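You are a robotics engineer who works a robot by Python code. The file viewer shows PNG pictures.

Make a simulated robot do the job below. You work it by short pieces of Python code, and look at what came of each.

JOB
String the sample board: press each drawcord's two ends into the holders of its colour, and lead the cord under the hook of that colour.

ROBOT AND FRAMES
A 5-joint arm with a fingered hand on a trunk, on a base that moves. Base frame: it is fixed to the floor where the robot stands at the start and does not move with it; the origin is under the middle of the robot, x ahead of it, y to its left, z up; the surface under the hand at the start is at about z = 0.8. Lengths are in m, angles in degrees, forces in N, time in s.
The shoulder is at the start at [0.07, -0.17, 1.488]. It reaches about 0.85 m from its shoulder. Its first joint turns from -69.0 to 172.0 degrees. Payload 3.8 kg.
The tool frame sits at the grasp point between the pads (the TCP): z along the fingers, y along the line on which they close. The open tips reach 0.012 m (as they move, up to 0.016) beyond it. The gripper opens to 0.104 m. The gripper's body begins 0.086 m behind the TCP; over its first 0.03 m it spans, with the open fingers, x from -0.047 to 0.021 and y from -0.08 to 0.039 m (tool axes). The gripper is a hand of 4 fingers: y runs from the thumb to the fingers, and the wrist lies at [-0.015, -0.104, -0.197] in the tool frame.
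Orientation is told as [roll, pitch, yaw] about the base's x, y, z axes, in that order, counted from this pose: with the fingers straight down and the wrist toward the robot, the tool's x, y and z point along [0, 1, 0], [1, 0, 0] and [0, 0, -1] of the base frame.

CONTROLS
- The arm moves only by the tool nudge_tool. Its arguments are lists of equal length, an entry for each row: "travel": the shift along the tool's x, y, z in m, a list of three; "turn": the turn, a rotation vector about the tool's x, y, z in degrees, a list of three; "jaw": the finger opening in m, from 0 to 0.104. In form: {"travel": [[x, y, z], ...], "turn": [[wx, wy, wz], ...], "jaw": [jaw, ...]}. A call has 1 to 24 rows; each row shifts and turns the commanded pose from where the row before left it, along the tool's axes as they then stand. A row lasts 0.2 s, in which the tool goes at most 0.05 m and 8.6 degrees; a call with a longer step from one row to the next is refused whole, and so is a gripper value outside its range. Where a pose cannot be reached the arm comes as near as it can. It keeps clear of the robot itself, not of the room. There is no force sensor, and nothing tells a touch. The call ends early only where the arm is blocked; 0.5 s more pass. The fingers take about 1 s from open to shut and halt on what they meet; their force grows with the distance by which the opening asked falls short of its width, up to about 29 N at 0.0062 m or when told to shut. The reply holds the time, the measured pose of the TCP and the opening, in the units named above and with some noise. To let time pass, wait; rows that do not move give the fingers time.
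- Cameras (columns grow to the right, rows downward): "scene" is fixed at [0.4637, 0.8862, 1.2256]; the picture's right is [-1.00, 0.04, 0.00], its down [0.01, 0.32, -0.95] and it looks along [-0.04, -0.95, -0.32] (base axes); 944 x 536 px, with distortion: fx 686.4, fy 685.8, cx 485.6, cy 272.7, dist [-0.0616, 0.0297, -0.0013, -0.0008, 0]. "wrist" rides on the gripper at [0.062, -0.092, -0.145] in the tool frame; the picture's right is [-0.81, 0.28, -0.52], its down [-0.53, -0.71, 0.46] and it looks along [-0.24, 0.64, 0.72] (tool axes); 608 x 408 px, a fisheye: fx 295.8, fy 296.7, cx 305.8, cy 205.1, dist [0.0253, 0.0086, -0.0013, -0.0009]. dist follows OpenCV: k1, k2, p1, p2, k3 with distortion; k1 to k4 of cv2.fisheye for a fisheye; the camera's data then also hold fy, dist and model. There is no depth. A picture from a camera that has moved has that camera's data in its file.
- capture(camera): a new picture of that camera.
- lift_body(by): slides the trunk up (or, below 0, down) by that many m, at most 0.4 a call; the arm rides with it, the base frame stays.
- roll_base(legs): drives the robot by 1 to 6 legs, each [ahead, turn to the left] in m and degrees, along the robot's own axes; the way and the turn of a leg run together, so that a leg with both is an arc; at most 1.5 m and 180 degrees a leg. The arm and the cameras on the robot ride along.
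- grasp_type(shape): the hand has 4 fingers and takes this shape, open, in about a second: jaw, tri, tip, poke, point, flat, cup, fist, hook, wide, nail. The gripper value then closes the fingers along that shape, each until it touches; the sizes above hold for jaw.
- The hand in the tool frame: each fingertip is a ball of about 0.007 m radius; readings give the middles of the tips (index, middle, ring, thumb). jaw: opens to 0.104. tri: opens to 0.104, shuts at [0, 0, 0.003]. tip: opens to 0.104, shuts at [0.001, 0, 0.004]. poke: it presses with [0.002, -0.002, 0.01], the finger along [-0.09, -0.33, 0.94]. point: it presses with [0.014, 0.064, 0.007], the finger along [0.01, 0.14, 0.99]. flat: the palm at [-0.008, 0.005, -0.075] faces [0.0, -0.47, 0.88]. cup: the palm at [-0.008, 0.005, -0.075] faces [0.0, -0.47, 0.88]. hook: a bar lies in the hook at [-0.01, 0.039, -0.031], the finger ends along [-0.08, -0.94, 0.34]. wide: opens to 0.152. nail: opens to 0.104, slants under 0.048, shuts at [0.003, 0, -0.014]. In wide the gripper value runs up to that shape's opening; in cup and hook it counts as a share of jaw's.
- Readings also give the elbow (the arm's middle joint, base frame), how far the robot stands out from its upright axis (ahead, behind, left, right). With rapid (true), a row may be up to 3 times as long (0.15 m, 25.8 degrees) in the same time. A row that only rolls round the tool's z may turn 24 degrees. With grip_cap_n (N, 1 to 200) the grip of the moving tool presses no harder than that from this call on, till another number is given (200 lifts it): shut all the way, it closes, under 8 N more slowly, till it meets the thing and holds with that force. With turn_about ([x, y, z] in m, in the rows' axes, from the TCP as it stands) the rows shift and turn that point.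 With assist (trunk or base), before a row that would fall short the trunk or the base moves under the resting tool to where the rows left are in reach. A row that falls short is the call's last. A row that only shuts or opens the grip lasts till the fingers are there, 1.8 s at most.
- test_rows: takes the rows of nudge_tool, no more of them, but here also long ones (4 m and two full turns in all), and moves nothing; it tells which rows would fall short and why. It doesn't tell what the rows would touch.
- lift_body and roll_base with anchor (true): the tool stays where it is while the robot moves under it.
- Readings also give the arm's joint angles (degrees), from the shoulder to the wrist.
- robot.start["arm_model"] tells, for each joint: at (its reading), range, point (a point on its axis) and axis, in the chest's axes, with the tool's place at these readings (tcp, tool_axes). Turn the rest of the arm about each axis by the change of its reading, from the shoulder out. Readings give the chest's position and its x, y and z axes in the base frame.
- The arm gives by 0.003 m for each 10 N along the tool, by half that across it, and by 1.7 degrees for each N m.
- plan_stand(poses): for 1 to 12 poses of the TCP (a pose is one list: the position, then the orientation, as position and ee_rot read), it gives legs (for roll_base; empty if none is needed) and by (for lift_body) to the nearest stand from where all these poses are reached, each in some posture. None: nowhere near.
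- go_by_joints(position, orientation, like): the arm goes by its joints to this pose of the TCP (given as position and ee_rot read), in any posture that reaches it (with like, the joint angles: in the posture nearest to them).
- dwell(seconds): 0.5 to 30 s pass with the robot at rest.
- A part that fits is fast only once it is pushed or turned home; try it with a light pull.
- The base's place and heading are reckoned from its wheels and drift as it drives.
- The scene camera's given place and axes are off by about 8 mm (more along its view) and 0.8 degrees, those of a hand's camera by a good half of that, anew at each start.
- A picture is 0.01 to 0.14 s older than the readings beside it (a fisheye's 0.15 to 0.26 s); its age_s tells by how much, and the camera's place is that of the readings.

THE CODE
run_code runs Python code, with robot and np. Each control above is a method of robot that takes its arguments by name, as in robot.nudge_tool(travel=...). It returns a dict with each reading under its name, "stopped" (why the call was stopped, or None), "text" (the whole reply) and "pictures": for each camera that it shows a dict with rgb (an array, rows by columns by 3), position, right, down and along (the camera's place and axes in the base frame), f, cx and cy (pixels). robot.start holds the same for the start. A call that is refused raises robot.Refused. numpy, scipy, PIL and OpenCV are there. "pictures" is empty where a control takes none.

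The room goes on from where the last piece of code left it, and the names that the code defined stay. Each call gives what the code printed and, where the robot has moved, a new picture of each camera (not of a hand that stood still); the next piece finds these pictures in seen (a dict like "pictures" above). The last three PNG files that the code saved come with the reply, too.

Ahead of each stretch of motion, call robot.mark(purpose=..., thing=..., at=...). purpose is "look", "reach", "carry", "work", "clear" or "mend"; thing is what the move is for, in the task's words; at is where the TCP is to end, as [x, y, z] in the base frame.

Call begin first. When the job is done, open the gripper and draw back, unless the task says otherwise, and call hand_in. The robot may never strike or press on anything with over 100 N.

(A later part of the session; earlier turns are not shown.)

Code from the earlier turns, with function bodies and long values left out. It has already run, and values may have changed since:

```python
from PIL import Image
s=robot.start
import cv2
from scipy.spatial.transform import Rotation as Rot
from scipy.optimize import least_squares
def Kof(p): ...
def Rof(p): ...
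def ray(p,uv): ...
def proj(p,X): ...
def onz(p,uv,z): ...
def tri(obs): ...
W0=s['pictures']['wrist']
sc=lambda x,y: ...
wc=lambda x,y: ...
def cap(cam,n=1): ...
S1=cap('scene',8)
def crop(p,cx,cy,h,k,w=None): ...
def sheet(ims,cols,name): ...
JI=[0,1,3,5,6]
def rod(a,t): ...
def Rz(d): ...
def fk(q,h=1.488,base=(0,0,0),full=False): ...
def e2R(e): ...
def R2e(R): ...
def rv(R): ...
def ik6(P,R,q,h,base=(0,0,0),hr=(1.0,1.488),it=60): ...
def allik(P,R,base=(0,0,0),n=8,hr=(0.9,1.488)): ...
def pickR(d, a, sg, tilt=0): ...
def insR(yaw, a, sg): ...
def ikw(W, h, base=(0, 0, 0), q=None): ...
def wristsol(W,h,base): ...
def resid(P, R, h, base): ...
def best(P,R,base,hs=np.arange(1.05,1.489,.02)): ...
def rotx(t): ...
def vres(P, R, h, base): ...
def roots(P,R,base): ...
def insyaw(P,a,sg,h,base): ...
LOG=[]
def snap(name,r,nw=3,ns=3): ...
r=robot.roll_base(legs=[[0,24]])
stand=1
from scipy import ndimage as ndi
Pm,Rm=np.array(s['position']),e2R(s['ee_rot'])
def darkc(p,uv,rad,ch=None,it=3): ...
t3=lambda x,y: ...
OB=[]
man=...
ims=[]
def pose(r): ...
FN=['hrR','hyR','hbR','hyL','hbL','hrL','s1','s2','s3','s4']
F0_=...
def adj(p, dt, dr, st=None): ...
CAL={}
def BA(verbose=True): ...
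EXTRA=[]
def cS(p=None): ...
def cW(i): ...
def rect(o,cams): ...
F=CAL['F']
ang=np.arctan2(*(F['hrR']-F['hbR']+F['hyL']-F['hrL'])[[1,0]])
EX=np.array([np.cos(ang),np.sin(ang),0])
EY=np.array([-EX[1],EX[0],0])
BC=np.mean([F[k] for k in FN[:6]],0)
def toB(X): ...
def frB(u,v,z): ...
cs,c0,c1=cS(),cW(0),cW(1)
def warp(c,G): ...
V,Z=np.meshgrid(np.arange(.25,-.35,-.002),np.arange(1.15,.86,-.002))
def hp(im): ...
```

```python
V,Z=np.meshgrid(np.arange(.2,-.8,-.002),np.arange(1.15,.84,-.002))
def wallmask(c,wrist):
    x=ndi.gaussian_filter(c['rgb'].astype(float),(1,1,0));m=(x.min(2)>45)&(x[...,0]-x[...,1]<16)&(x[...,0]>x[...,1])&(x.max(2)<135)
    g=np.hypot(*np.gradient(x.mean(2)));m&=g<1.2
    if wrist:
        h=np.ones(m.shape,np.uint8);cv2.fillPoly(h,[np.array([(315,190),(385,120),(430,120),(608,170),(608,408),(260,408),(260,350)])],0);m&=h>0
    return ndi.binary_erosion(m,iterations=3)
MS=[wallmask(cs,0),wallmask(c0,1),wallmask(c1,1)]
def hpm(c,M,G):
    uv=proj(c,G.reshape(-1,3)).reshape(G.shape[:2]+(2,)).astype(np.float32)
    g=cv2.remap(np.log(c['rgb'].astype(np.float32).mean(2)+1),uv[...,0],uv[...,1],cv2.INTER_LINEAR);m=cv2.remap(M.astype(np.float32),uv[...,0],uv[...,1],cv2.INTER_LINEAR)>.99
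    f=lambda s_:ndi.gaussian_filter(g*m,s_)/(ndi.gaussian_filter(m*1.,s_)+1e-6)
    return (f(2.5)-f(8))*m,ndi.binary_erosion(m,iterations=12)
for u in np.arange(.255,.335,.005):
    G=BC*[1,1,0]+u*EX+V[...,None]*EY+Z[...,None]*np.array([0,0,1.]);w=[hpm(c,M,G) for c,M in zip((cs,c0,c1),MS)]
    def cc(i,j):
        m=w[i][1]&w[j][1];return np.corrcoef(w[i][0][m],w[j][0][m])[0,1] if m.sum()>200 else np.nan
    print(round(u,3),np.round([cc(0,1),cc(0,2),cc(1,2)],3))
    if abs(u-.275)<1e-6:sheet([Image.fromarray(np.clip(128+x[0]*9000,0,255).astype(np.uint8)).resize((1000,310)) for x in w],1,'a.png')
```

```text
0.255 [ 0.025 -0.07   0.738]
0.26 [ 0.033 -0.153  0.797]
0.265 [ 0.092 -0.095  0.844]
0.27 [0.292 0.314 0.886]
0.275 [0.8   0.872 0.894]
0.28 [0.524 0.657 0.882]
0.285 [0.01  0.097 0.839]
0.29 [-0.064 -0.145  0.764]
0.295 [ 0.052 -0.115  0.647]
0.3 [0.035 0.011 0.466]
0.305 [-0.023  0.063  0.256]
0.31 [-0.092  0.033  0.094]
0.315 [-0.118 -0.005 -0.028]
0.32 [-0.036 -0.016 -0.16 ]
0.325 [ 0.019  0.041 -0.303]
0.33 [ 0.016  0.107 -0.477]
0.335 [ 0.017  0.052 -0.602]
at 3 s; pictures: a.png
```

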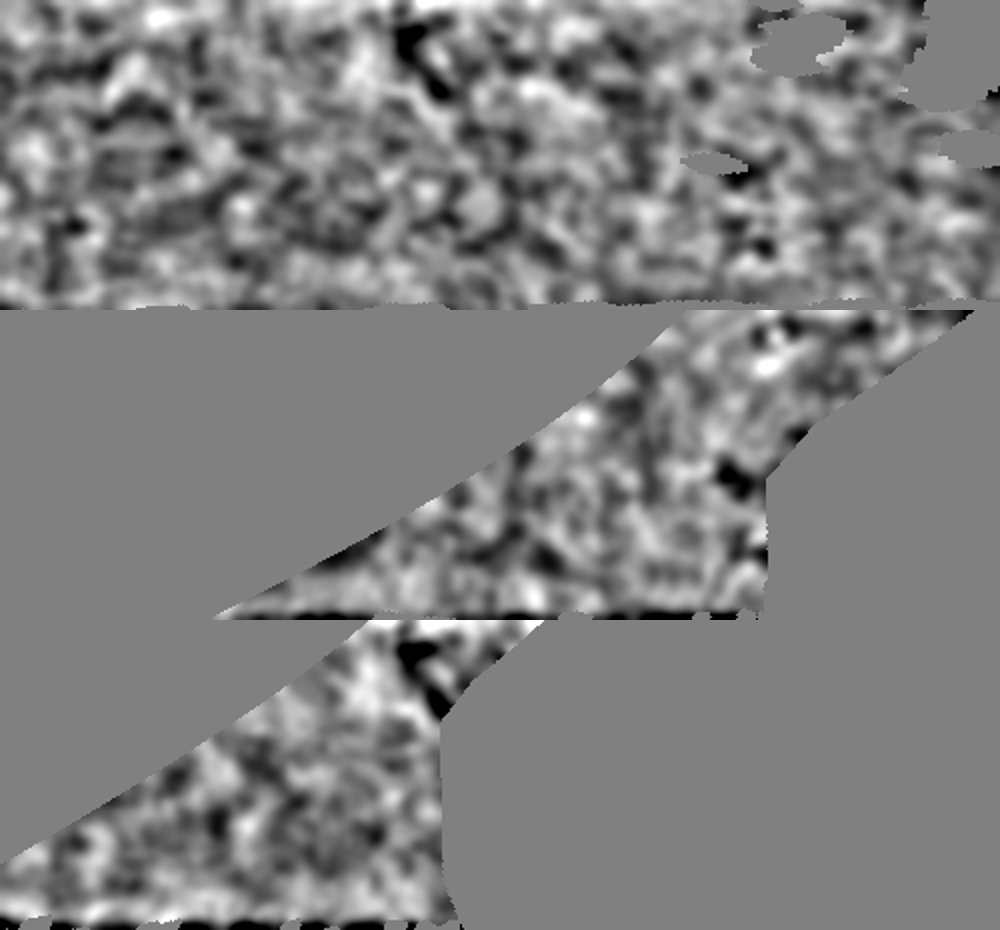

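```python
UW=0.276
def state(r):
    ca=np.array(r['chest axes']);cp=r['chest position']
    return np.array(r['joint angles'])[JI],cp[2],(cp[0]+.0005,cp[1]+.0005,np.degrees(np.arctan2(ca[0][1],ca[0][0])))
def w2r(P,R=None):
    st=CAL['st'][-1];Z=rod([0,0,1],-st[2]);P=Z@(np.array(P)-[st[0],st[1],0]);return P if R is None else (P,Z@R)
def r2w(P,R=None):
    st=CAL['st'][-1];Z=rod([0,0,1],st[2]);P=Z@np.array(P)+[st[0],st[1],0];return P if R is None else (P,Z@R)
def rows_of(P0,R0_,poses):
    tr=[];tu=[]
    for P,R in poses:
        tr.append((R0_.T@(P-P0)).tolist());tu.append(np.degrees(rv(R0_.T@R)).tolist());P0,R0_=P,R
    return tr,tu
def ease(n):
    t=np.arange(1,n+1)/n;return .35*t+.65*(.5-.5*np.cos(np.pi*t))
def jpath(r,q1,Pt=None,Rt=None,via=None,vmax=.035,wmax=7.5,nmin=3,h1=None):
    # joint-space path at the present trunk height, blended onto the exact end poses
    q,h,b=state(r);P0,R0_=pose(r);h1=h if h1 is None else h1
    pa,ra=fk(q,h,b);pb,rb=fk(q1,h1,b)
    if Pt is None:Pt,Rt=pb,rb
    for n in range(nmin,200):
        ps=[]
        for t in ease(n):
            qq=q+(q1-q)*t
            if via is not None:qq=qq+4*t*(1-t)*(np.array(via)-(q+q1)/2)
            p,rr=fk(qq,h+(h1-h)*t,b)
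            ps.append((p+(1-t)*(P0-pa)+t*(Pt-pb),Rot.from_rotvec((1-t)*rv(R0_@ra.T)+t*rv(Rt@rb.T)).as_matrix()@rr))
        tr,tu=rows_of(P0,R0_,ps)
        if np.linalg.norm(tr,axis=1).max()<=vmax and np.linalg.norm(tu,axis=1).max()<=wmax:return ps
def lpath(P0,R0_,P1,R1,n):
    w=rv(R1@R0_.T);return [(P0+(P1-P0)*t,Rot.from_rotvec(w*t).as_matrix()@R0_) for t in ease(n)]
def brief(r):
    P,R=pose(r);print('t',r['clock'],'stopped',r['stopped'],'P',P,'B',toB(r2w(P)),'e',r['ee_rot'],'w',r['gripper_width'],'q',state(r)[0],'h',state(r)[1]);
    extra=[l for l in r['text'].split('\n') if l.split(':')[0] not in ('clock','position','ee_rot','gripper_width','shape','fingertips','joint angles','elbow','trunk travel left (down, up)','robot x, y, heading','stands out','chest position','chest axes')]
    if extra:print(extra)
def run(ps,jaw,test=False,**kw):
    global r
    P0,R0_=pose(r);tr,tu=rows_of(P0,R0_,ps);jaw=list(np.broadcast_to(jaw,len(ps)).astype(float))
    if test:
        o=robot.test_rows(travel=tr[:24],turn=tu[:24],jaw=jaw[:24]);print(o['text']);return o
    for i in range(0,len(ps),24):
        r=robot.nudge_tool(travel=tr[i:i+24],turn=tu[i:i+24],jaw=jaw[i:i+24],**kw)
        if r['stopped']:break
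    brief(r);P,R=pose(r);print('  err mm',np.round((P-ps[-1][0])*1e3,1),'deg',np.round(np.degrees(rv(R@ps[-1][1].T)),2));return r
q,h,b=state(r);print(b,fk(q,h,b)[0]-pose(r)[0],np.degrees(rv(fk(q,h,b)[1]@pose(r)[1].T)))
dY=frB(.2409,-.282,0)-frB(.2391,-.2612,0)
for u in (.2,.225):
  for a in (60,65,70):
    for ln in (0,5,10):
        P,R=w2r(frB(u,-.263,.812),pickR(dY,a,-1,ln));print(u,a,ln,roots(P,R,b))
for a in (60,65,70):
    for h_ in (1.24,1.27,1.3,1.33,1.36):print(a,h_,insyaw(w2r(F['hyR']+[0,0,.012]),a,-1,h_,b))
```

```text
(0.0007, 0.0, np.float64(23.822286561062533)) [ 0.0004  0.0011 -0.0007] [-0.109  -0.0457  0.0214]
0.2 60 0 h1.25[10 41 78 -66] ez1.01 de-0.9
0.2 60 5 h1.22[6 45 86 -68] ez0.98 de-1.0
0.2 60 10 h1.18[3 49 94 -70] ez0.96 de-1.1
0.2 65 0 h1.32[12 37 64 -52] ez1.07 de-0.8
0.2 65 5 h1.28[6 41 76 -55] ez1.03 de-0.9
0.2 65 10 h1.23[2 46 86 -59] ez1.00 de-1.0
0.2 70 0 h1.40[19 32 40 -33] ez1.14 de-0.7
0.2 70 5 h1.35[10 36 59 -40] ez1.09 de-0.7
0.2 70 10 h1.29[2 42 76 -47] ez1.04 de-0.8
0.225 60 0 h1.24[16 40 72 -64] ez1.00 de-0.8
0.225 60 5 h1.21[12 44 81 -66] ez0.98 de-0.9
0.225 60 10 h1.17[9 47 88 -68] ez0.95 de-1.0
0.225 65 0 h1.32[18 36 57 -49] ez1.07 de-0.8
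0.225 65 5 h1.28[12 40 69 -53] ez1.03 de-0.8
0.225 65 10 h1.23[7 44 80 -57] ez1.00 de-0.9
0.225 70 0 miss 1 at h1.39
0.225 70 5 h1.35[16 35 50 -36] ez1.10 de-0.7
0.225 70 10 h1.30[9 40 67 -43] ez1.05 de-0.7
60 1.24 [(np.float64(99.5), array([-42.,  69.,  82.,  42.]), np.float64(1.13))]
60 1.27 [(np.float64(91.5), array([-40.,  62.,  82.,  36.]), np.float64(1.13))]
60 1.3 [(np.float64(84.0), array([-38.,  55.,  82.,  30.]), np.float64(1.13))]
60 1.33 [(np.float64(78.0), array([-35.,  49.,  79.,  27.]), np.float64(1.13))]
60 1.36 [(np.float64(72.5), array([-32.,  43.,  75.,  26.]), np.float64(1.13))]
65 1.24 [(np.float64(96.5), array([-40.,  65.,  80.,  45.]), np.float64(1.11))]
65 1.27 [(np.float64(89.5), array([-38.,  59.,  79.,  40.]), np.float64(1.11))]
65 1.3 [(np.float64(82.5), array([-36.,  52.,  78.,  35.]), np.float64(1.11))]
65 1.33 [(np.float64(77.0), array([-33.,  46.,  74.,  33.]), np.float64(1.12))]
65 1.36 [(np.float64(72.0), array([-29.,  41.,  70.,  33.]), np.float64(1.12))]
70 1.24 [(np.float64(94.0), array([-38.,  62.,  77.,  48.]), np.float64(1.09))]
70 1.27 [(np.float64(87.5), array([-36.,  55.,  76.,  44.]), np.float64(1.1))]
70 1.3 [(np.float64(81.5), array([-33.,  49.,  74.,  41.]), np.float64(1.1))]
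70 1.33 [(np.float64(76.0), array([-30.,  44.,  70.,  39.]), np.float64(1.1))]
70 1.36 [(np.float64(71.0), array([-27.,  38.,  65.,  39.]), np.float64(1.11))]
at 3 s; pictures: none, as the robot has not moved
```

```python
from scipy.optimize import brentq
def qsol(P,R,h,b):
    o=resid(P,R,h,b)
    return o[0] if o else (np.nan,None)
def onman(fun,lo,hi,near,b,n=60):
    # fun(t)->(P,R,h) in the reckoned frame; root of the out-of-plane angle nearest to `near`
    T=np.linspace(lo,hi,n);e=np.array([qsol(*fun(t),b)[0] for t in T]);rs=[brentq(lambda t:qsol(*fun(t),b)[0],T[i],T[i+1]) for i in range(n-1) if e[i]*e[i+1]<=0]
    if not rs:print('no root; best',np.nanmin(np.abs(e)));return None
    t=min(rs,key=lambda x:abs(x-near));P,R,h=fun(t);return t,P,R,qsol(P,R,h,b)[1]
hp_,Pp,Rp,qp=onman(lambda h:(*w2r(frB(.227,-.263,.812),pickR(dY,65,-1,3)),h),1.2,1.4,1.3,b);print(hp_,qp)
ln,Ph,Rh,qh=onman(lambda t:(*w2r(frB(.205,-.263,.875),pickR(dY,63,-1,t)),hp_),-10,25,3,b);print(ln,qh)
ps=jpath(r,qh);print(len(ps))
HAND=np.array([[0,.045,-.075],[0,.05,-.04],[0,.036,.003],[0,-.036,.003],[-.011,.041,-.02],[-.04,.04,-.07],[-.047,0,-.09],[.062,-.092,-.145],[-.015,-.104,-.197],[-.035,.035,-.022]])
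def chk(ps):
    A=np.array([toB(np.array([r2w(P+R@x) for x in HAND])) for P,R in ps]);print('max u',A[:,:,0].max(0).round(3),'\nmin z',A[:,:,2].min(0).round(3))
chk(ps);run(ps,.044,test=True);
```

```text
1.2992161834598768 [ 14.9138  37.893   63.045  -50.9025  19.4882]
7.5911113341075716 [  5.2114  44.3077  83.7053 -61.5736  27.8771]
11
max u [0.238 0.248 0.241 0.17  0.243 0.234 0.192 0.09  0.072 0.237] 
min z [1.12  1.086 1.042 1.039 1.066 1.117 1.136 1.137 1.212 1.069]
every row is in reach
fingertips at the last pose, as now bent (base frame): [[0.729, -0.337, 1.068], [0.662, -0.318, 1.107], [0.657, -0.329, 1.121], [0.612, -0.329, 1.052]]
at 3 s; pictures: scene, wrist
```

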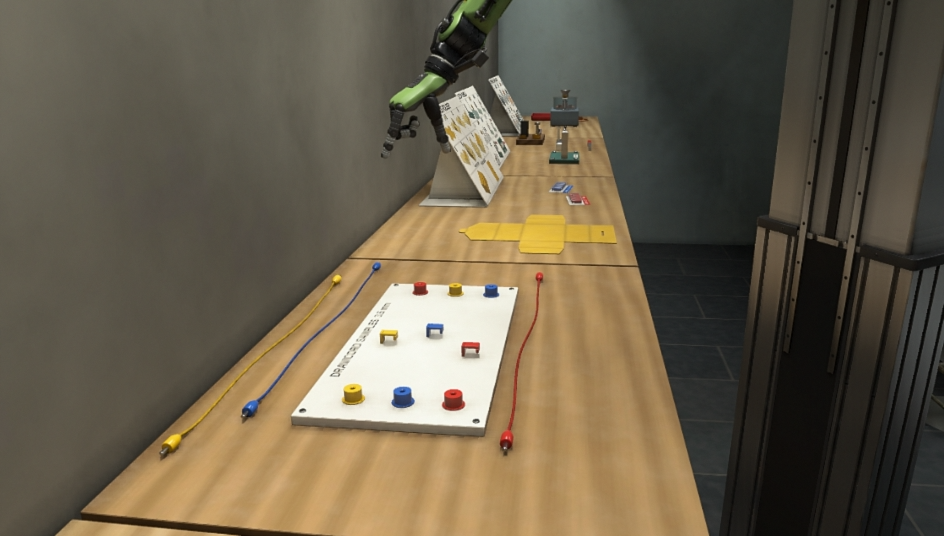

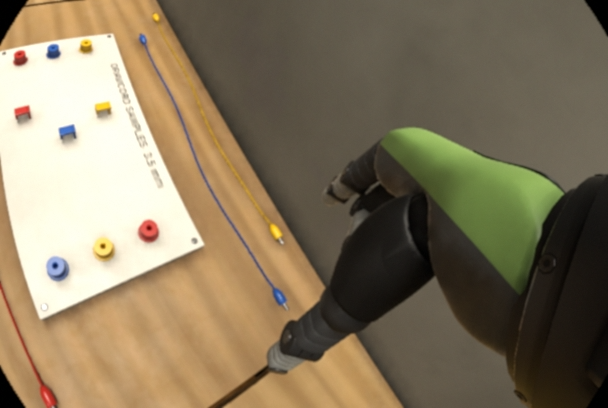

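```python
run(ps,np.linspace(.085,.044,len(ps)).clip(.044));print(r['fingertips'])
d=snap('above yR high',r)
def big(p,name,k=2): Image.fromarray(p['rgb']).resize((p['rgb'].shape[1]*k,p['rgb'].shape[0]*k),Image.BICUBIC).save(name)
big(d['w'],'a.png',3);crop(d['s'],360,90,90,5).save('b.png')
```

```text
t 5.3 stopped None P [ 0.6717 -0.3333  1.062 ] B [ 0.2054 -0.262   1.062 ] e [-27.0, -7.2, -4.3] w 0.0434 q [  5.6  43.9  83.  -61.2  27.2] h 1.4891
["joints allow a turn about the tool's z of: [0.0, 0.0]"]
  err mm [ 0.5  1.  -1.1] deg [0.04 0.39 0.24]
[[0.0, 0.0294, 0.004], [-0.0089, -0.0045, -0.0465], [-0.0246, -0.0063, -0.0564], [-0.0002, -0.0294, 0.0027]]
at 5 s; pictures: scene, wrist, a.png, b.png
```

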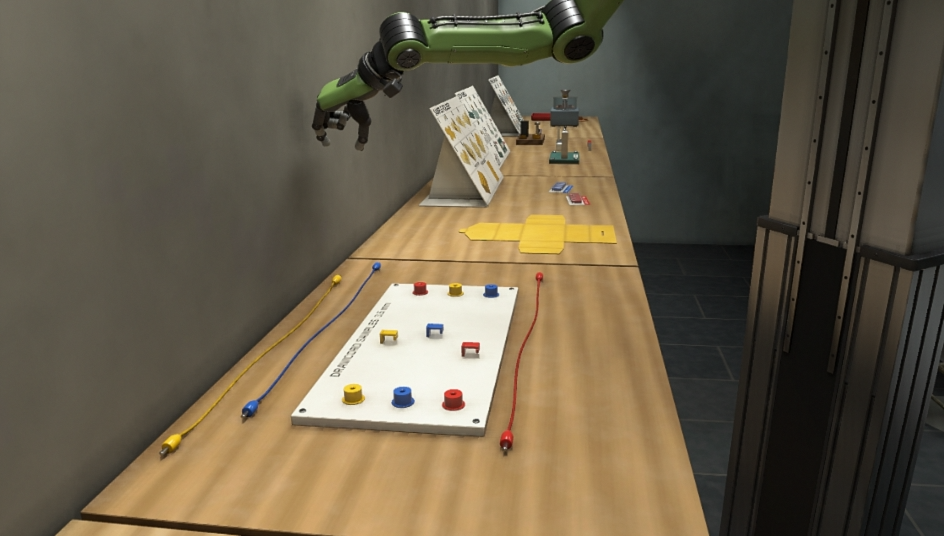

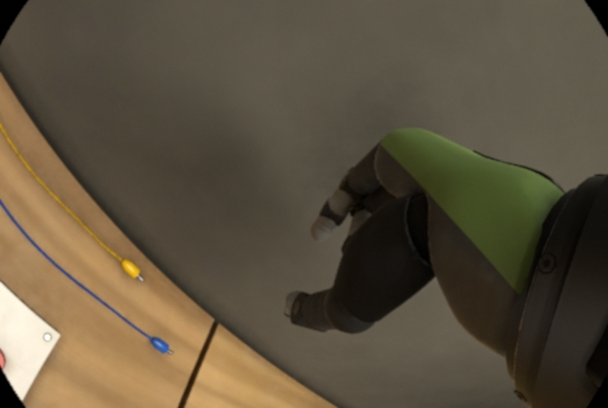

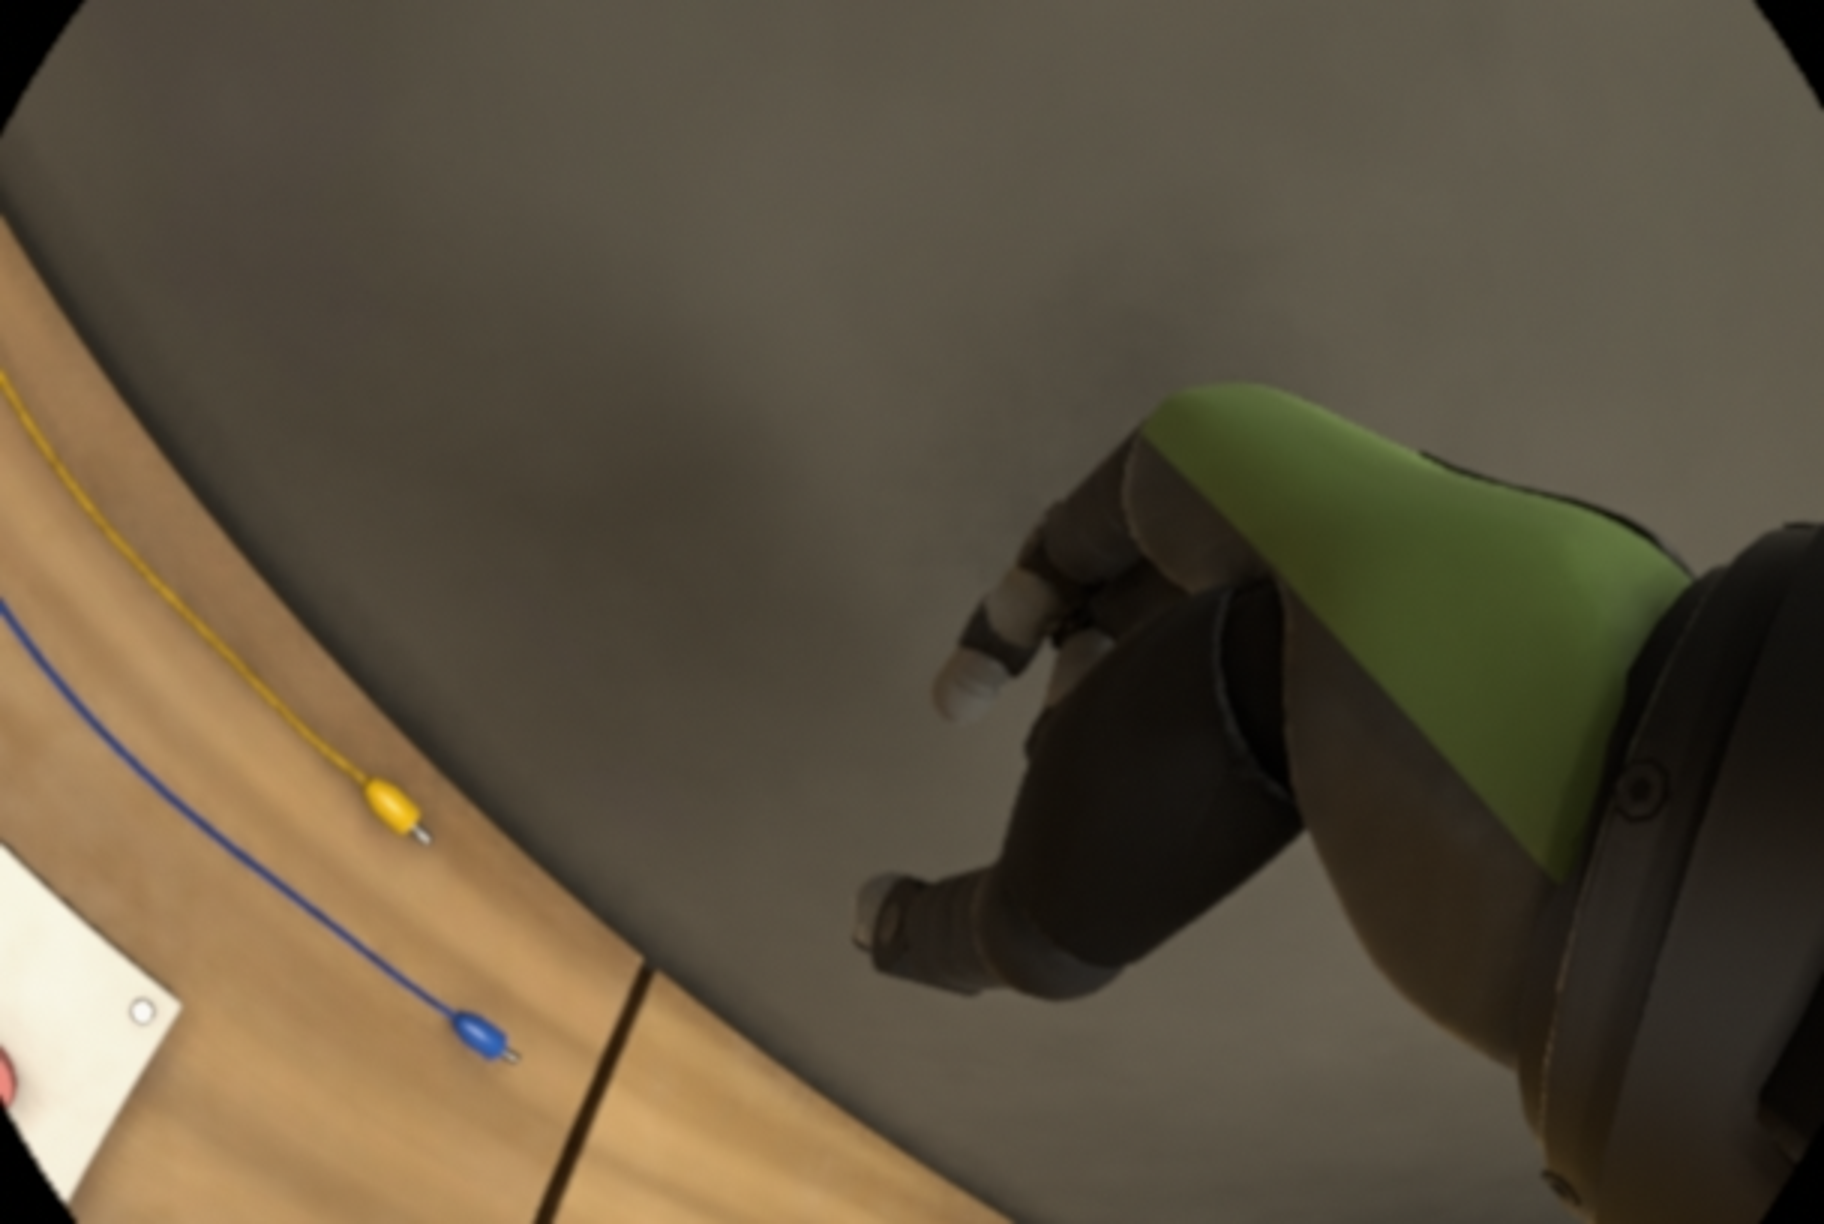

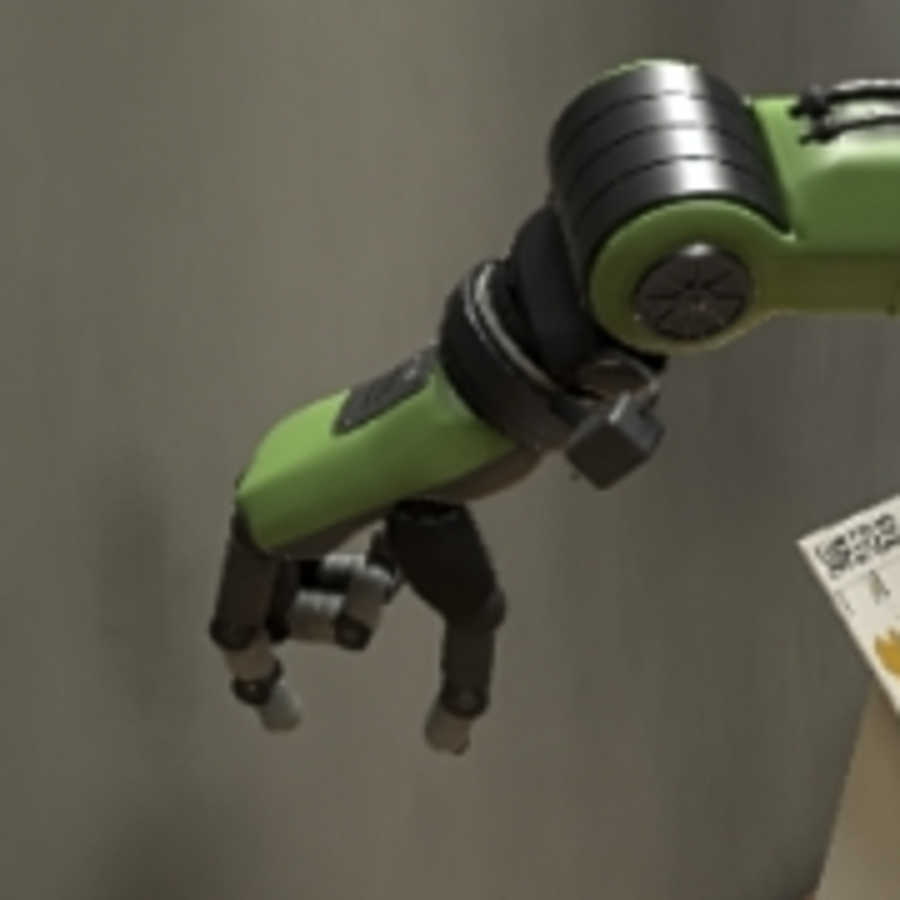

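```python
OB.append((2,'s1',np.array(t3(142,1011))))
BA();F=CAL['F']
def tipsW(rd): P,R=r2w(*pose(rd));return np.array(rd['fingertips'])@R.T+P
def view(c,X,h,k,pts=(),balls=(),lines=(),w=None,gam=1):
    u=np.round(proj(c,X)).astype(int);w=w or h;im=np.array(crop(c,u[0],u[1],h,k,w))
    if gam!=1:im=(255*(im/255.)**gam).astype(np.uint8)
    tf=lambda P:(np.atleast_2d(proj(c,P))-u+[w+.5,h+.5])*k-.5
    for P in pts:cv2.drawMarker(im,tuple(int(round(i)) for i in tf(P)[0]),(0,255,0),cv2.MARKER_CROSS,9,1)
    for P,rad in balls:
        d=P-c['position'];d/=np.linalg.norm(d);e1=np.cross(d,[0,0,1.]);e1/=np.linalg.norm(e1);e2=np.cross(d,e1);t=np.linspace(0,6.283,30)[:,None]
        cv2.polylines(im,[np.round(tf(P+rad*(np.cos(t)*e1+np.sin(t)*e2))*16).astype(np.int32)],False,(0,255,255),1,cv2.LINE_AA,4)
    for Ln in lines:cv2.polylines(im,[np.round(tf(np.array(Ln))*16).astype(np.int32)],False,(255,0,255),1,cv2.LINE_AA,4)
    o=Image.fromarray(im);o.inv=lambda x,y:(np.array([x,y])+.5)/k-[w+.5,h+.5]+u;return o
ims=[]
for i in (1,2):
    T=tipsW(LOG[i]['r']);P,R=r2w(*pose(LOG[i]['r']));bl=[(t,.007) for t in T[[0,3]]]
    ims+=[view(cW(i),P,100,4,balls=bl,gam=.6),view(cS(LOG[i]['s']),P+[0,0,.02],40,10,balls=bl,gam=.6)]
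sheet(ims,2,'a.png')
P,R=r2w(*pose(r));cs=cS(LOG[2]['s'])
def intool(c,uv,P,R,x):
    d=R.T@ray(c,uv);o=R.T@(c['position']-P);return o+d*(x-o[0])/d[0]
for nm,xy,x in [('pip',(236,636),.012),('dip',(255,690),.008),('tip',(280,713),0),('pipout',(211,630),.005),('mcpout',(235,495),.01),('thumb',(446,730),0)]:
    uv=(270+(xy[0]+.5)/5-.5,(xy[1]+.5)/5-.5);X=intool(cs,uv,P,R,x);print(nm,X,toB(P+R@X))
print(tri([(cW(2),t3(393,805)),(cW(1),t3(827,695)),(cW(0),wc(800,327))]),tri([(cW(2),t3(429,841)),(cW(1),t3(848,730)),(cW(0),wc(831,354))]))
```

```text
cost 7.686086207601616 26 S [ 0.0015  0.0014 -0.0012 -0.0039 -0.0091  0.0051] W [-0.0047 -0.0045  0.0053 -0.0045 -0.0036  0.0026] sdW [0.003  0.0036 0.0022 0.0033 0.0038 0.0033] 
zh 0.8289139937207808 0.0036159098443709495 zs 0.8144260723082256 st [[ 0.     -0.     -0.    ]
 [-0.0021 -0.001   0.0041]]
{'hrR': [0.5419, -0.2329], 'hyR': [0.4809, -0.2232], 'hbR': [0.42, -0.2135], 'hyL': [0.6021, 0.1429], 'hbL': [0.5412, 0.1526], 'hrL': [0.4802, 0.1624], 's1': [0.5883, -0.2741], 's2': [0.3836, -0.242], 's3': [0.6593, 0.168], 's4': [0.454, 0.1997]} [0.0033 0.0032]
big []
n {0: [0.0, -0.1, -0.0, -0.0, 0.1, 0.7], 1: [-0.1, 0.0, -0.0, -0.4, -0.8, -0.5], 2: [0.1, -0.0, 0.1, 0.2, 0.5, -0.0]}
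pip [ 0.012   0.0434 -0.0317] [ 0.2443 -0.2352  1.09  ]
dip [ 0.008   0.0398 -0.0071] [ 0.2447 -0.2499  1.0697]
tip [0.     0.0342 0.0074] [ 0.2414 -0.264   1.0598]
pipout [ 0.005   0.0543 -0.0279] [ 0.2558 -0.2421  1.0912]
mcpout [ 0.01    0.0395 -0.0866] [ 0.2322 -0.2131  1.139 ]
thumb [ 0.     -0.0252  0.006 ] [ 0.1826 -0.2687  1.0535]
(array([ 0.7054, -0.3293,  0.8081]), [array([0.2, 0. ]), array([-0. , -0.1]), array([-0.1,  0.1])]) (array([ 0.7017, -0.3504,  0.8077]), [array([ 0.1, -0.2]), array([-0. ,  0.3]), array([-0.1, -0.1])])
at 5 s; pictures: a.png
```

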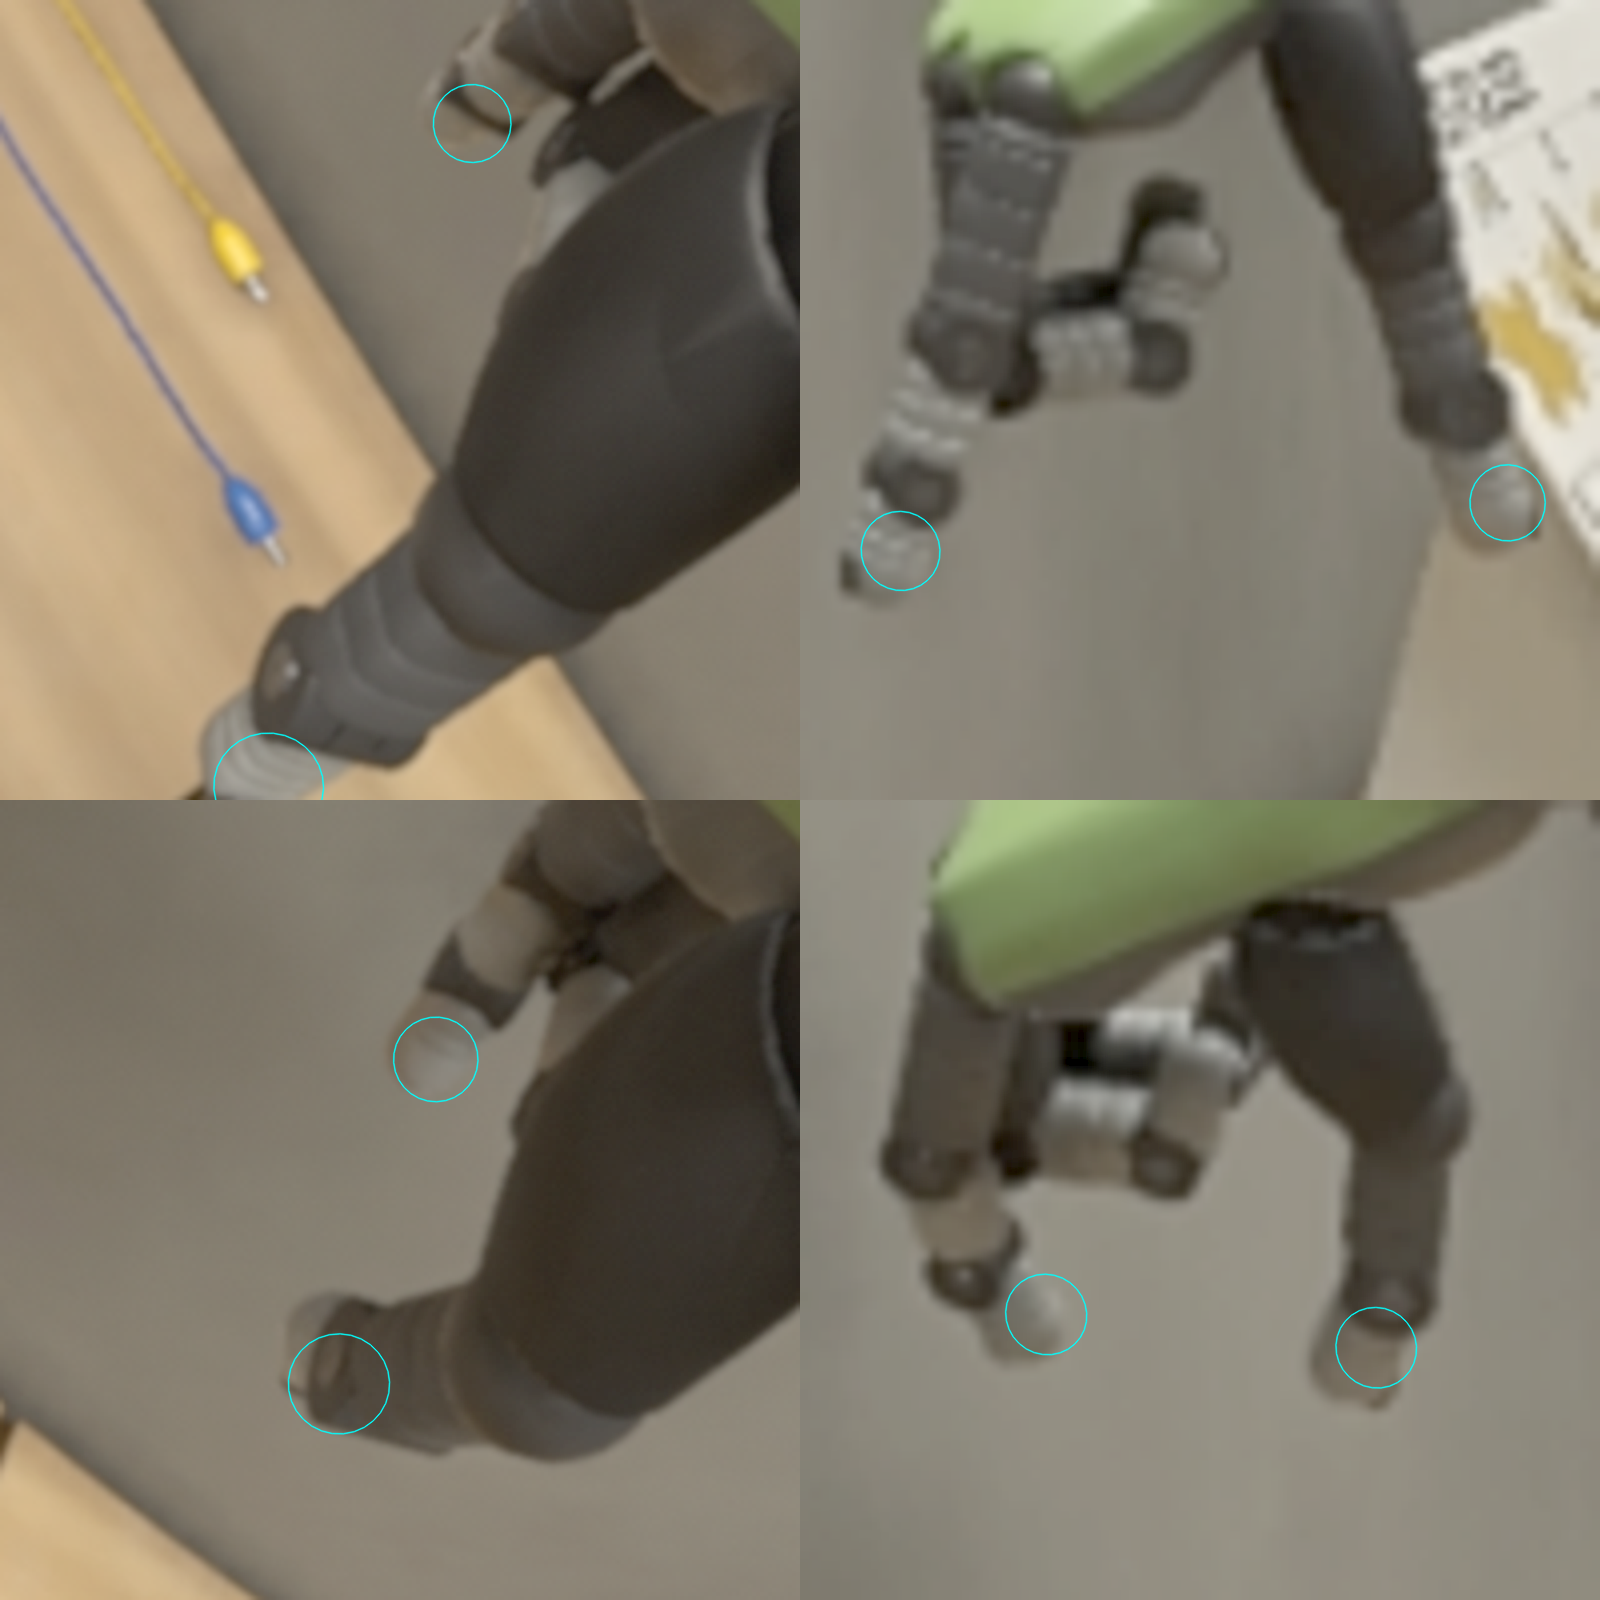

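```python
FT=[(1,'W',0,ims[0].inv(470,112),2.5),(1,'W',3,ims[0].inv(260,755),3.5),(2,'W',0,ims[2].inv(432,262),1.2),(2,'W',3,ims[2].inv(337,550),3.5),
    (1,'S',0,ims[1].inv(82,565),.5),(1,'S',3,ims[1].inv(692,513),.6),(2,'S',0,ims[3].inv(222,525),.5),(2,'S',3,ims[3].inv(558,562),.6)]
def getcam(o,cams,c):
    if c in cams:return cams[c]
    return adj(LOG[c]['w'],o['W'][:3],o['W'][3:],o['st'][LOG[c]['stand']])
def ftres(o,cams):
    out=[]
    for i,c,k,uv,sd in FT:
        P,R=pose(LOG[i]['r']);X=P+R@np.array(LOG[i]['r']['fingertips'][k]);st=o['st'][LOG[i]['stand']];X=rod([0,0,1],st[2])@X+[st[0],st[1],0]
        out+=list((proj(cams['S'] if c=='S' else getcam(o,cams,i),X)-uv)/sd)
    return out
TR=[[('S',sc(787,157)),(0,wc(800,327)),(1,t3(827,695)),(2,t3(393,805))],[('S',sc(946,104)),(0,wc(859,484)),(1,t3(838,888)),(2,t3(480,1036))],
    [(0,wc(831,354)),(1,t3(848,730)),(2,t3(429,841))],[(0,wc(895,512)),(1,t3(863,927)),(2,t3(519,1059))],[('S',(347,258)),(0,wc(1062,505)),(2,t3(646,963))]]
def trres(o,cams):
    out=[]
    for t in TR:
        ob=[(getcam(o,cams,c),u) for c,u in t];A=np.zeros((3,3));b_=np.zeros(3)
        for p,uv in ob:
            d=ray(p,uv);M=np.eye(3)-np.outer(d,d);A+=M;b_+=M@p['position']
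        X=np.linalg.solve(A,b_)
        for p,uv in ob:out+=list((proj(p,X)-uv)/.6)
    return out
EXTRA+=[ftres,trres];BA();
def upd():
    global F,EX,EY,BC
    F=CAL['F'];ang=np.arctan2(*(F['hrR']-F['hbR']+F['hyL']-F['hrL'])[[1,0]]);EX=np.array([np.cos(ang),np.sin(ang),0]);EY=np.array([-EX[1],EX[0],0]);BC=np.mean([F[k] for k in FN[:6]],0)
upd()
cams={'S':cS(),0:cW(0),1:cW(1),2:cW(2)};print(np.round(np.array(ftres(CAL,cams)).reshape(-1,2)*np.array([f[4] for f in FT])[:,None],1).tolist())
for t in TR:X,e=tri([(cams[c],u) for c,u in t]);print(X,toB(X),e)
cs=cS(LOG[2]['s']);P,R=r2w(*pose(r))
for nm,xy,x in [('pip',(236,636),.012),('tip',(280,713),0),('pipout',(211,630),.005),('mcpout',(235,495),.01),('thumb',(446,730),0)]:
    uv=(270+(xy[0]+.5)/5-.5,(xy[1]+.5)/5-.5);X=intool(cs,uv,P,R,x);print(nm,X,toB(P+R@X))
```

```text
cost 17.127477668965135 26 S [ 0.007   0.0009 -0.     -0.0028 -0.0107  0.0068] W [-0.0039 -0.0033  0.0032 -0.0032 -0.0065  0.0002] sdW [0.0009 0.0011 0.0012 0.0025 0.0034 0.0025] 
zh 0.830853755683977 0.0010712865419886212 zs 0.8163762048248703 st [[ 0.     -0.     -0.    ]
 [-0.0022  0.0009  0.0017]]
{'hrR': [0.5381, -0.233], 'hyR': [0.4772, -0.2234], 'hbR': [0.4164, -0.2137], 'hyL': [0.5979, 0.143], 'hbL': [0.537, 0.1526], 'hrL': [0.4761, 0.1623], 's1': [0.5846, -0.2737], 's2': [0.3801, -0.2422], 's3': [0.655, 0.1677], 's4': [0.4499, 0.1999]} [0.0017 0.002 ]
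big []
n {0: [0.1, -0.1, -0.0, -0.2, 0.2, 0.9], 1: [-0.3, 0.0, -0.1, -0.2, -1.8, 0.1], 2: [0.2, 0.0, 0.2, 0.3, 1.0, -1.0]}
[[0.5, 1.6], [1.9, 3.9], [-0.0, -2.5], [-0.8, 5.3], [0.1, -0.2], [-0.0, 0.0], [0.6, 0.2], [-0.0, -0.2]]
[ 0.7009 -0.3287  0.8101] [ 0.2373 -0.2594  0.8101] [array([-0.4, -0.1]), array([-0.1,  0.2]), array([-0.2, -0.2]), array([0.2, 0.5])]
[ 0.6353 -0.4047  0.8096] [ 0.1844 -0.3447  0.8096] [array([-0.1,  0.1]), array([-0.1, -0.3]), array([-0.1,  0.4]), array([0.2, 0. ])]
[ 0.6978 -0.3497  0.8094] [ 0.2375 -0.2806  0.8094] [array([-0.1, -0. ]), array([-0.1,  0.1]), array([ 0.2, -0.1])]
[ 0.6329 -0.426   0.8096] [ 0.1854 -0.3662  0.8096] [array([ 0.2, -0. ]), array([ 0.1, -0.2]), array([-0.3,  0.2])]
[ 0.7054 -0.4843  0.8029] [ 0.2661 -0.4123  0.8029] [array([ 0.1, -0.3]), array([-0. ,  0.3]), array([-0.2, -0.4])]
pip [ 0.012   0.0397 -0.0349] [ 0.2411 -0.2372  1.0924]
tip [0.     0.0307 0.0041] [ 0.2382 -0.266   1.0623]
pipout [ 0.005   0.0506 -0.0312] [ 0.2526 -0.2442  1.0937]
mcpout [ 0.01    0.0357 -0.0896] [ 0.229  -0.2151  1.1412]
thumb [ 0.     -0.0285  0.0028] [ 0.1795 -0.2703  1.0559]
at 5 s; pictures: none, as the robot has not moved
```

```python
UW=.2735
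r=robot.lift_body(by=-0.187);brief(r)
d=snap('above yR',r);i=len(LOG)-1
T=tipsW(r);X=frB(.2373,-.2594,.8101)
sheet([view(cW(i),X+[0,0,.02],100,5,pts=[X,frB(.2375,-.2806,.8094)],balls=[(t,.007) for t in T[[0,3]]]),view(cS(d['s']),X+[0,0,.05],50,10,pts=[X],balls=[(t,.007) for t in T[[0,3]]])],2,'a.png')
```

```text
t 7.9 stopped None P [ 0.6726 -0.3337  0.8768] B [ 0.2082 -0.267   0.8768] e [-27.0, -7.5, -4.3] w 0.0436 q [  5.5  44.1  83.1 -61.1  27.4] h 1.3019
at 8 s; pictures: scene, wrist, a.png
```

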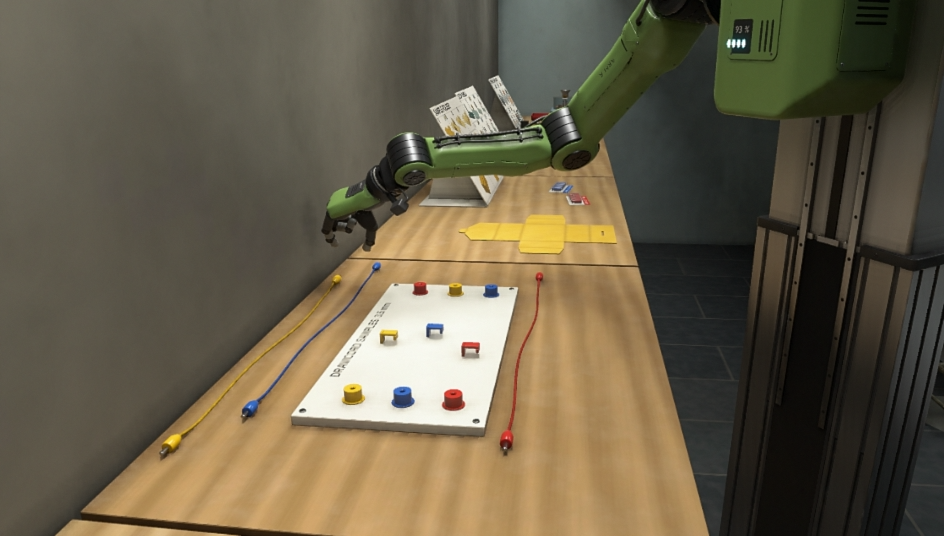

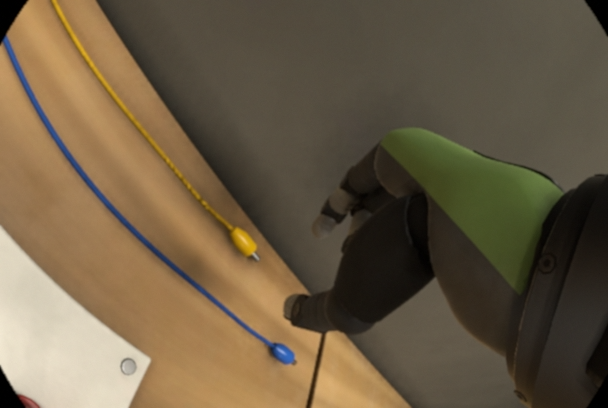

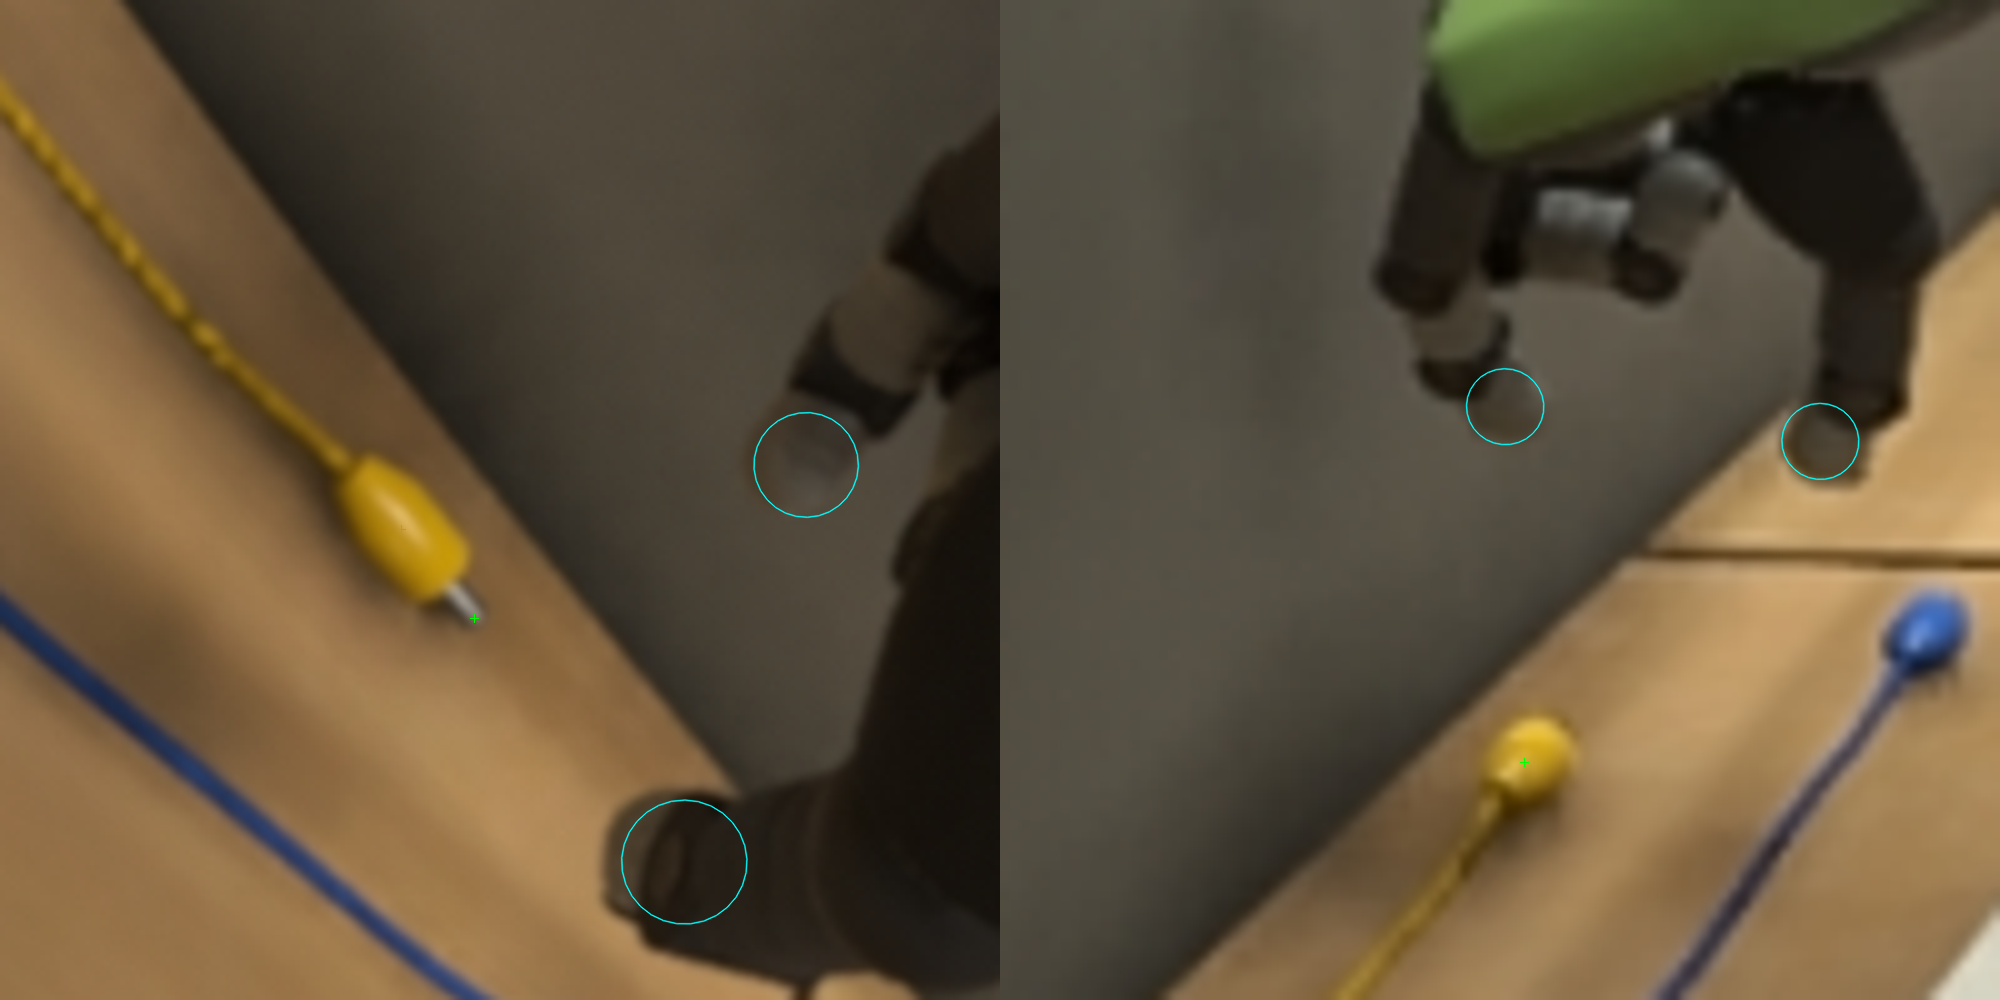

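```python
from scipy.spatial import ConvexHull
OB.append((3,'s1',darkc(LOG[3]['w'],(128,366.5),9) if False else np.array([128.3,366.3])))
PG=dict(R=.0068,L=.026,Lc=.014,Re=.004,pin=.011,rp=.0022)
def basis(d):
    e1=np.cross(d,[0.3,0.5,.81]);e1/=np.linalg.norm(e1);return e1,np.cross(d,e1)
TH=np.linspace(0,2*np.pi,48,endpoint=False)[:,None]
def bodypts(S,d,g=None):
    # S: middle of the shoulder face, d: unit vector toward the pin's tip
    g=g or PG;e1,e2=basis(d);c=np.cos(TH)*e1+np.sin(TH)*e2;o=[S+g['R']*c]
    for t in np.linspace(0,1,5):o.append(S-d*(g['Lc']+t*(g['L']-g['Lc']))+(g['R']-(g['R']-g['Re'])*t**1.7)*c)
    return np.vstack(o)
def pinpts(S,d,g=None):
    g=g or PG;e1,e2=basis(d);c=np.cos(TH)*e1+np.sin(TH)*e2
    return np.vstack([S+g['rp']*c,S+d*(g['pin']-.001)+g['rp']*c,S+d*g['pin']+(g['rp']-.001)*c])
def outline(c,X): u=proj(c,X);return X[np.r_[(h:=ConvexHull(u).vertices),h[0]]]
def colmap(c,col):
    x=c['rgb'].astype(float);R_,G_,B_=x[...,0],x[...,1],x[...,2];n=x.sum(2)+25
    return {'y':(G_-B_)/n,'b':(B_-R_)/n,'r':(R_-G_)/n}[col]
def support(c,X,N): return (proj(c,X)@N.T).max(0)
def edges(c,col,X,rng_=4,skip=None,step=1.2):
    u=proj(c,X);hv=u[ConvexHull(u).vertices];hv=np.vstack([hv,hv[:1]]);L=np.r_[0,np.cumsum(np.linalg.norm(np.diff(hv,axis=0),axis=1))]
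    t=np.arange(0,L[-1],step);at=lambda t:np.c_[np.interp(t%L[-1],L,hv[:,0]),np.interp(t%L[-1],L,hv[:,1])]
    p=at(t);T=at(t+.5)-at(t-.5);N=np.c_[T[:,1],-T[:,0]];N/=np.linalg.norm(N,axis=1)[:,None]
    M=c['rgb'].astype(float);C=colmap(c,col);ss=np.arange(-rng_,rng_+.01,.25);out=[]
    for pi,ni in zip(p,N):
        if skip is not None and skip(pi):continue
        q=pi+ss[:,None]*ni;v=ndi.map_coordinates(C,[q[:,1],q[:,0]],order=1);g=-np.gradient(ndi.gaussian_filter1d(v,2));k=g.argmax()
        if k<3 or k>len(ss)-4 or v[max(k-7,0)]-v[min(k+7,len(ss)-1)]<.07:continue
        a,b_=max(k-8,0),min(k+8,len(ss)-1);rgb=np.array([ndi.map_coordinates(M[...,j],[q[a:b_+1,1],q[a:b_+1,0]],order=1) for j in range(3)]).T**2.2
        dv=rgb[0]-rgb[-1];al=np.clip((rgb-rgb[-1])@dv/(dv@dv),0,1);e=ss[a]+(al[:-1]+al[1:]).sum()/2*.25
        out.append(pi+(.5*e+.5*ss[k])*ni)
    return np.array(out)
def sdist(c,X,E):
    u=proj(c,X);eq=ConvexHull(u).equations;return (E@eq[:,:2].T+eq[:,2]).max(1)
d0=frB(.2375,-.2806,.81)-frB(.2373,-.2594,.81);d0/=np.linalg.norm(d0);S0_=frB(.2375,-.2806,.81)-d0*.010
cl=[cW(1),cW(2),cW(3),cS()]
x=np.r_[S0_,0,0,.0068,.026,.014,.004]
def unp(x):
    e1,e2=basis(d0);d=d0+x[3]*e1+x[4]*e2;return x[:3],d/np.linalg.norm(d),dict(PG,R=x[5],L=x[6],Lc=x[7],Re=x[8])
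for it in range(3):
    S_,d_,g=unp(x);E=[edges(c,'y',bodypts(S_,d_,g),3,skip=lambda p,c=c:np.linalg.norm(p-proj(c,S_-d_*(g['L']+.001)))<(3 if c is cl[2] else 2)) for c in cl]
    x=least_squares(lambda x:np.concatenate([sdist(c,bodypts(*unp(x)),e) for c,e in zip(cl,E)]+[[unp(x)[1][2]/.03,(x[7]-.014)/.003]]),x,x_scale=1e-3,loss='soft_l1',f_scale=.4).x
S_,d_,g=unp(x);print(toB(S_),d_@EX,d_@EY,d_[2],g)
sheet([view(c,S_-d_*.006,26,15,lines=[outline(c,bodypts(S_,d_,g)),outline(c,pinpts(S_,d_,g))]) for c in cl],2,'a.png')
```

```text
[ 0.2368 -0.2643  0.8108] 0.007775147717709442 -0.9999691885528612 0.0010812136238604131 {'R': np.float64(0.006273311138585906), 'L': np.float64(-0.003995638417505191), 'Lc': np.float64(0.015942914360145718), 'Re': np.float64(0.005770610695513257), 'pin': 0.011, 'rp': 0.0022}
at 8 s; pictures: a.png
```

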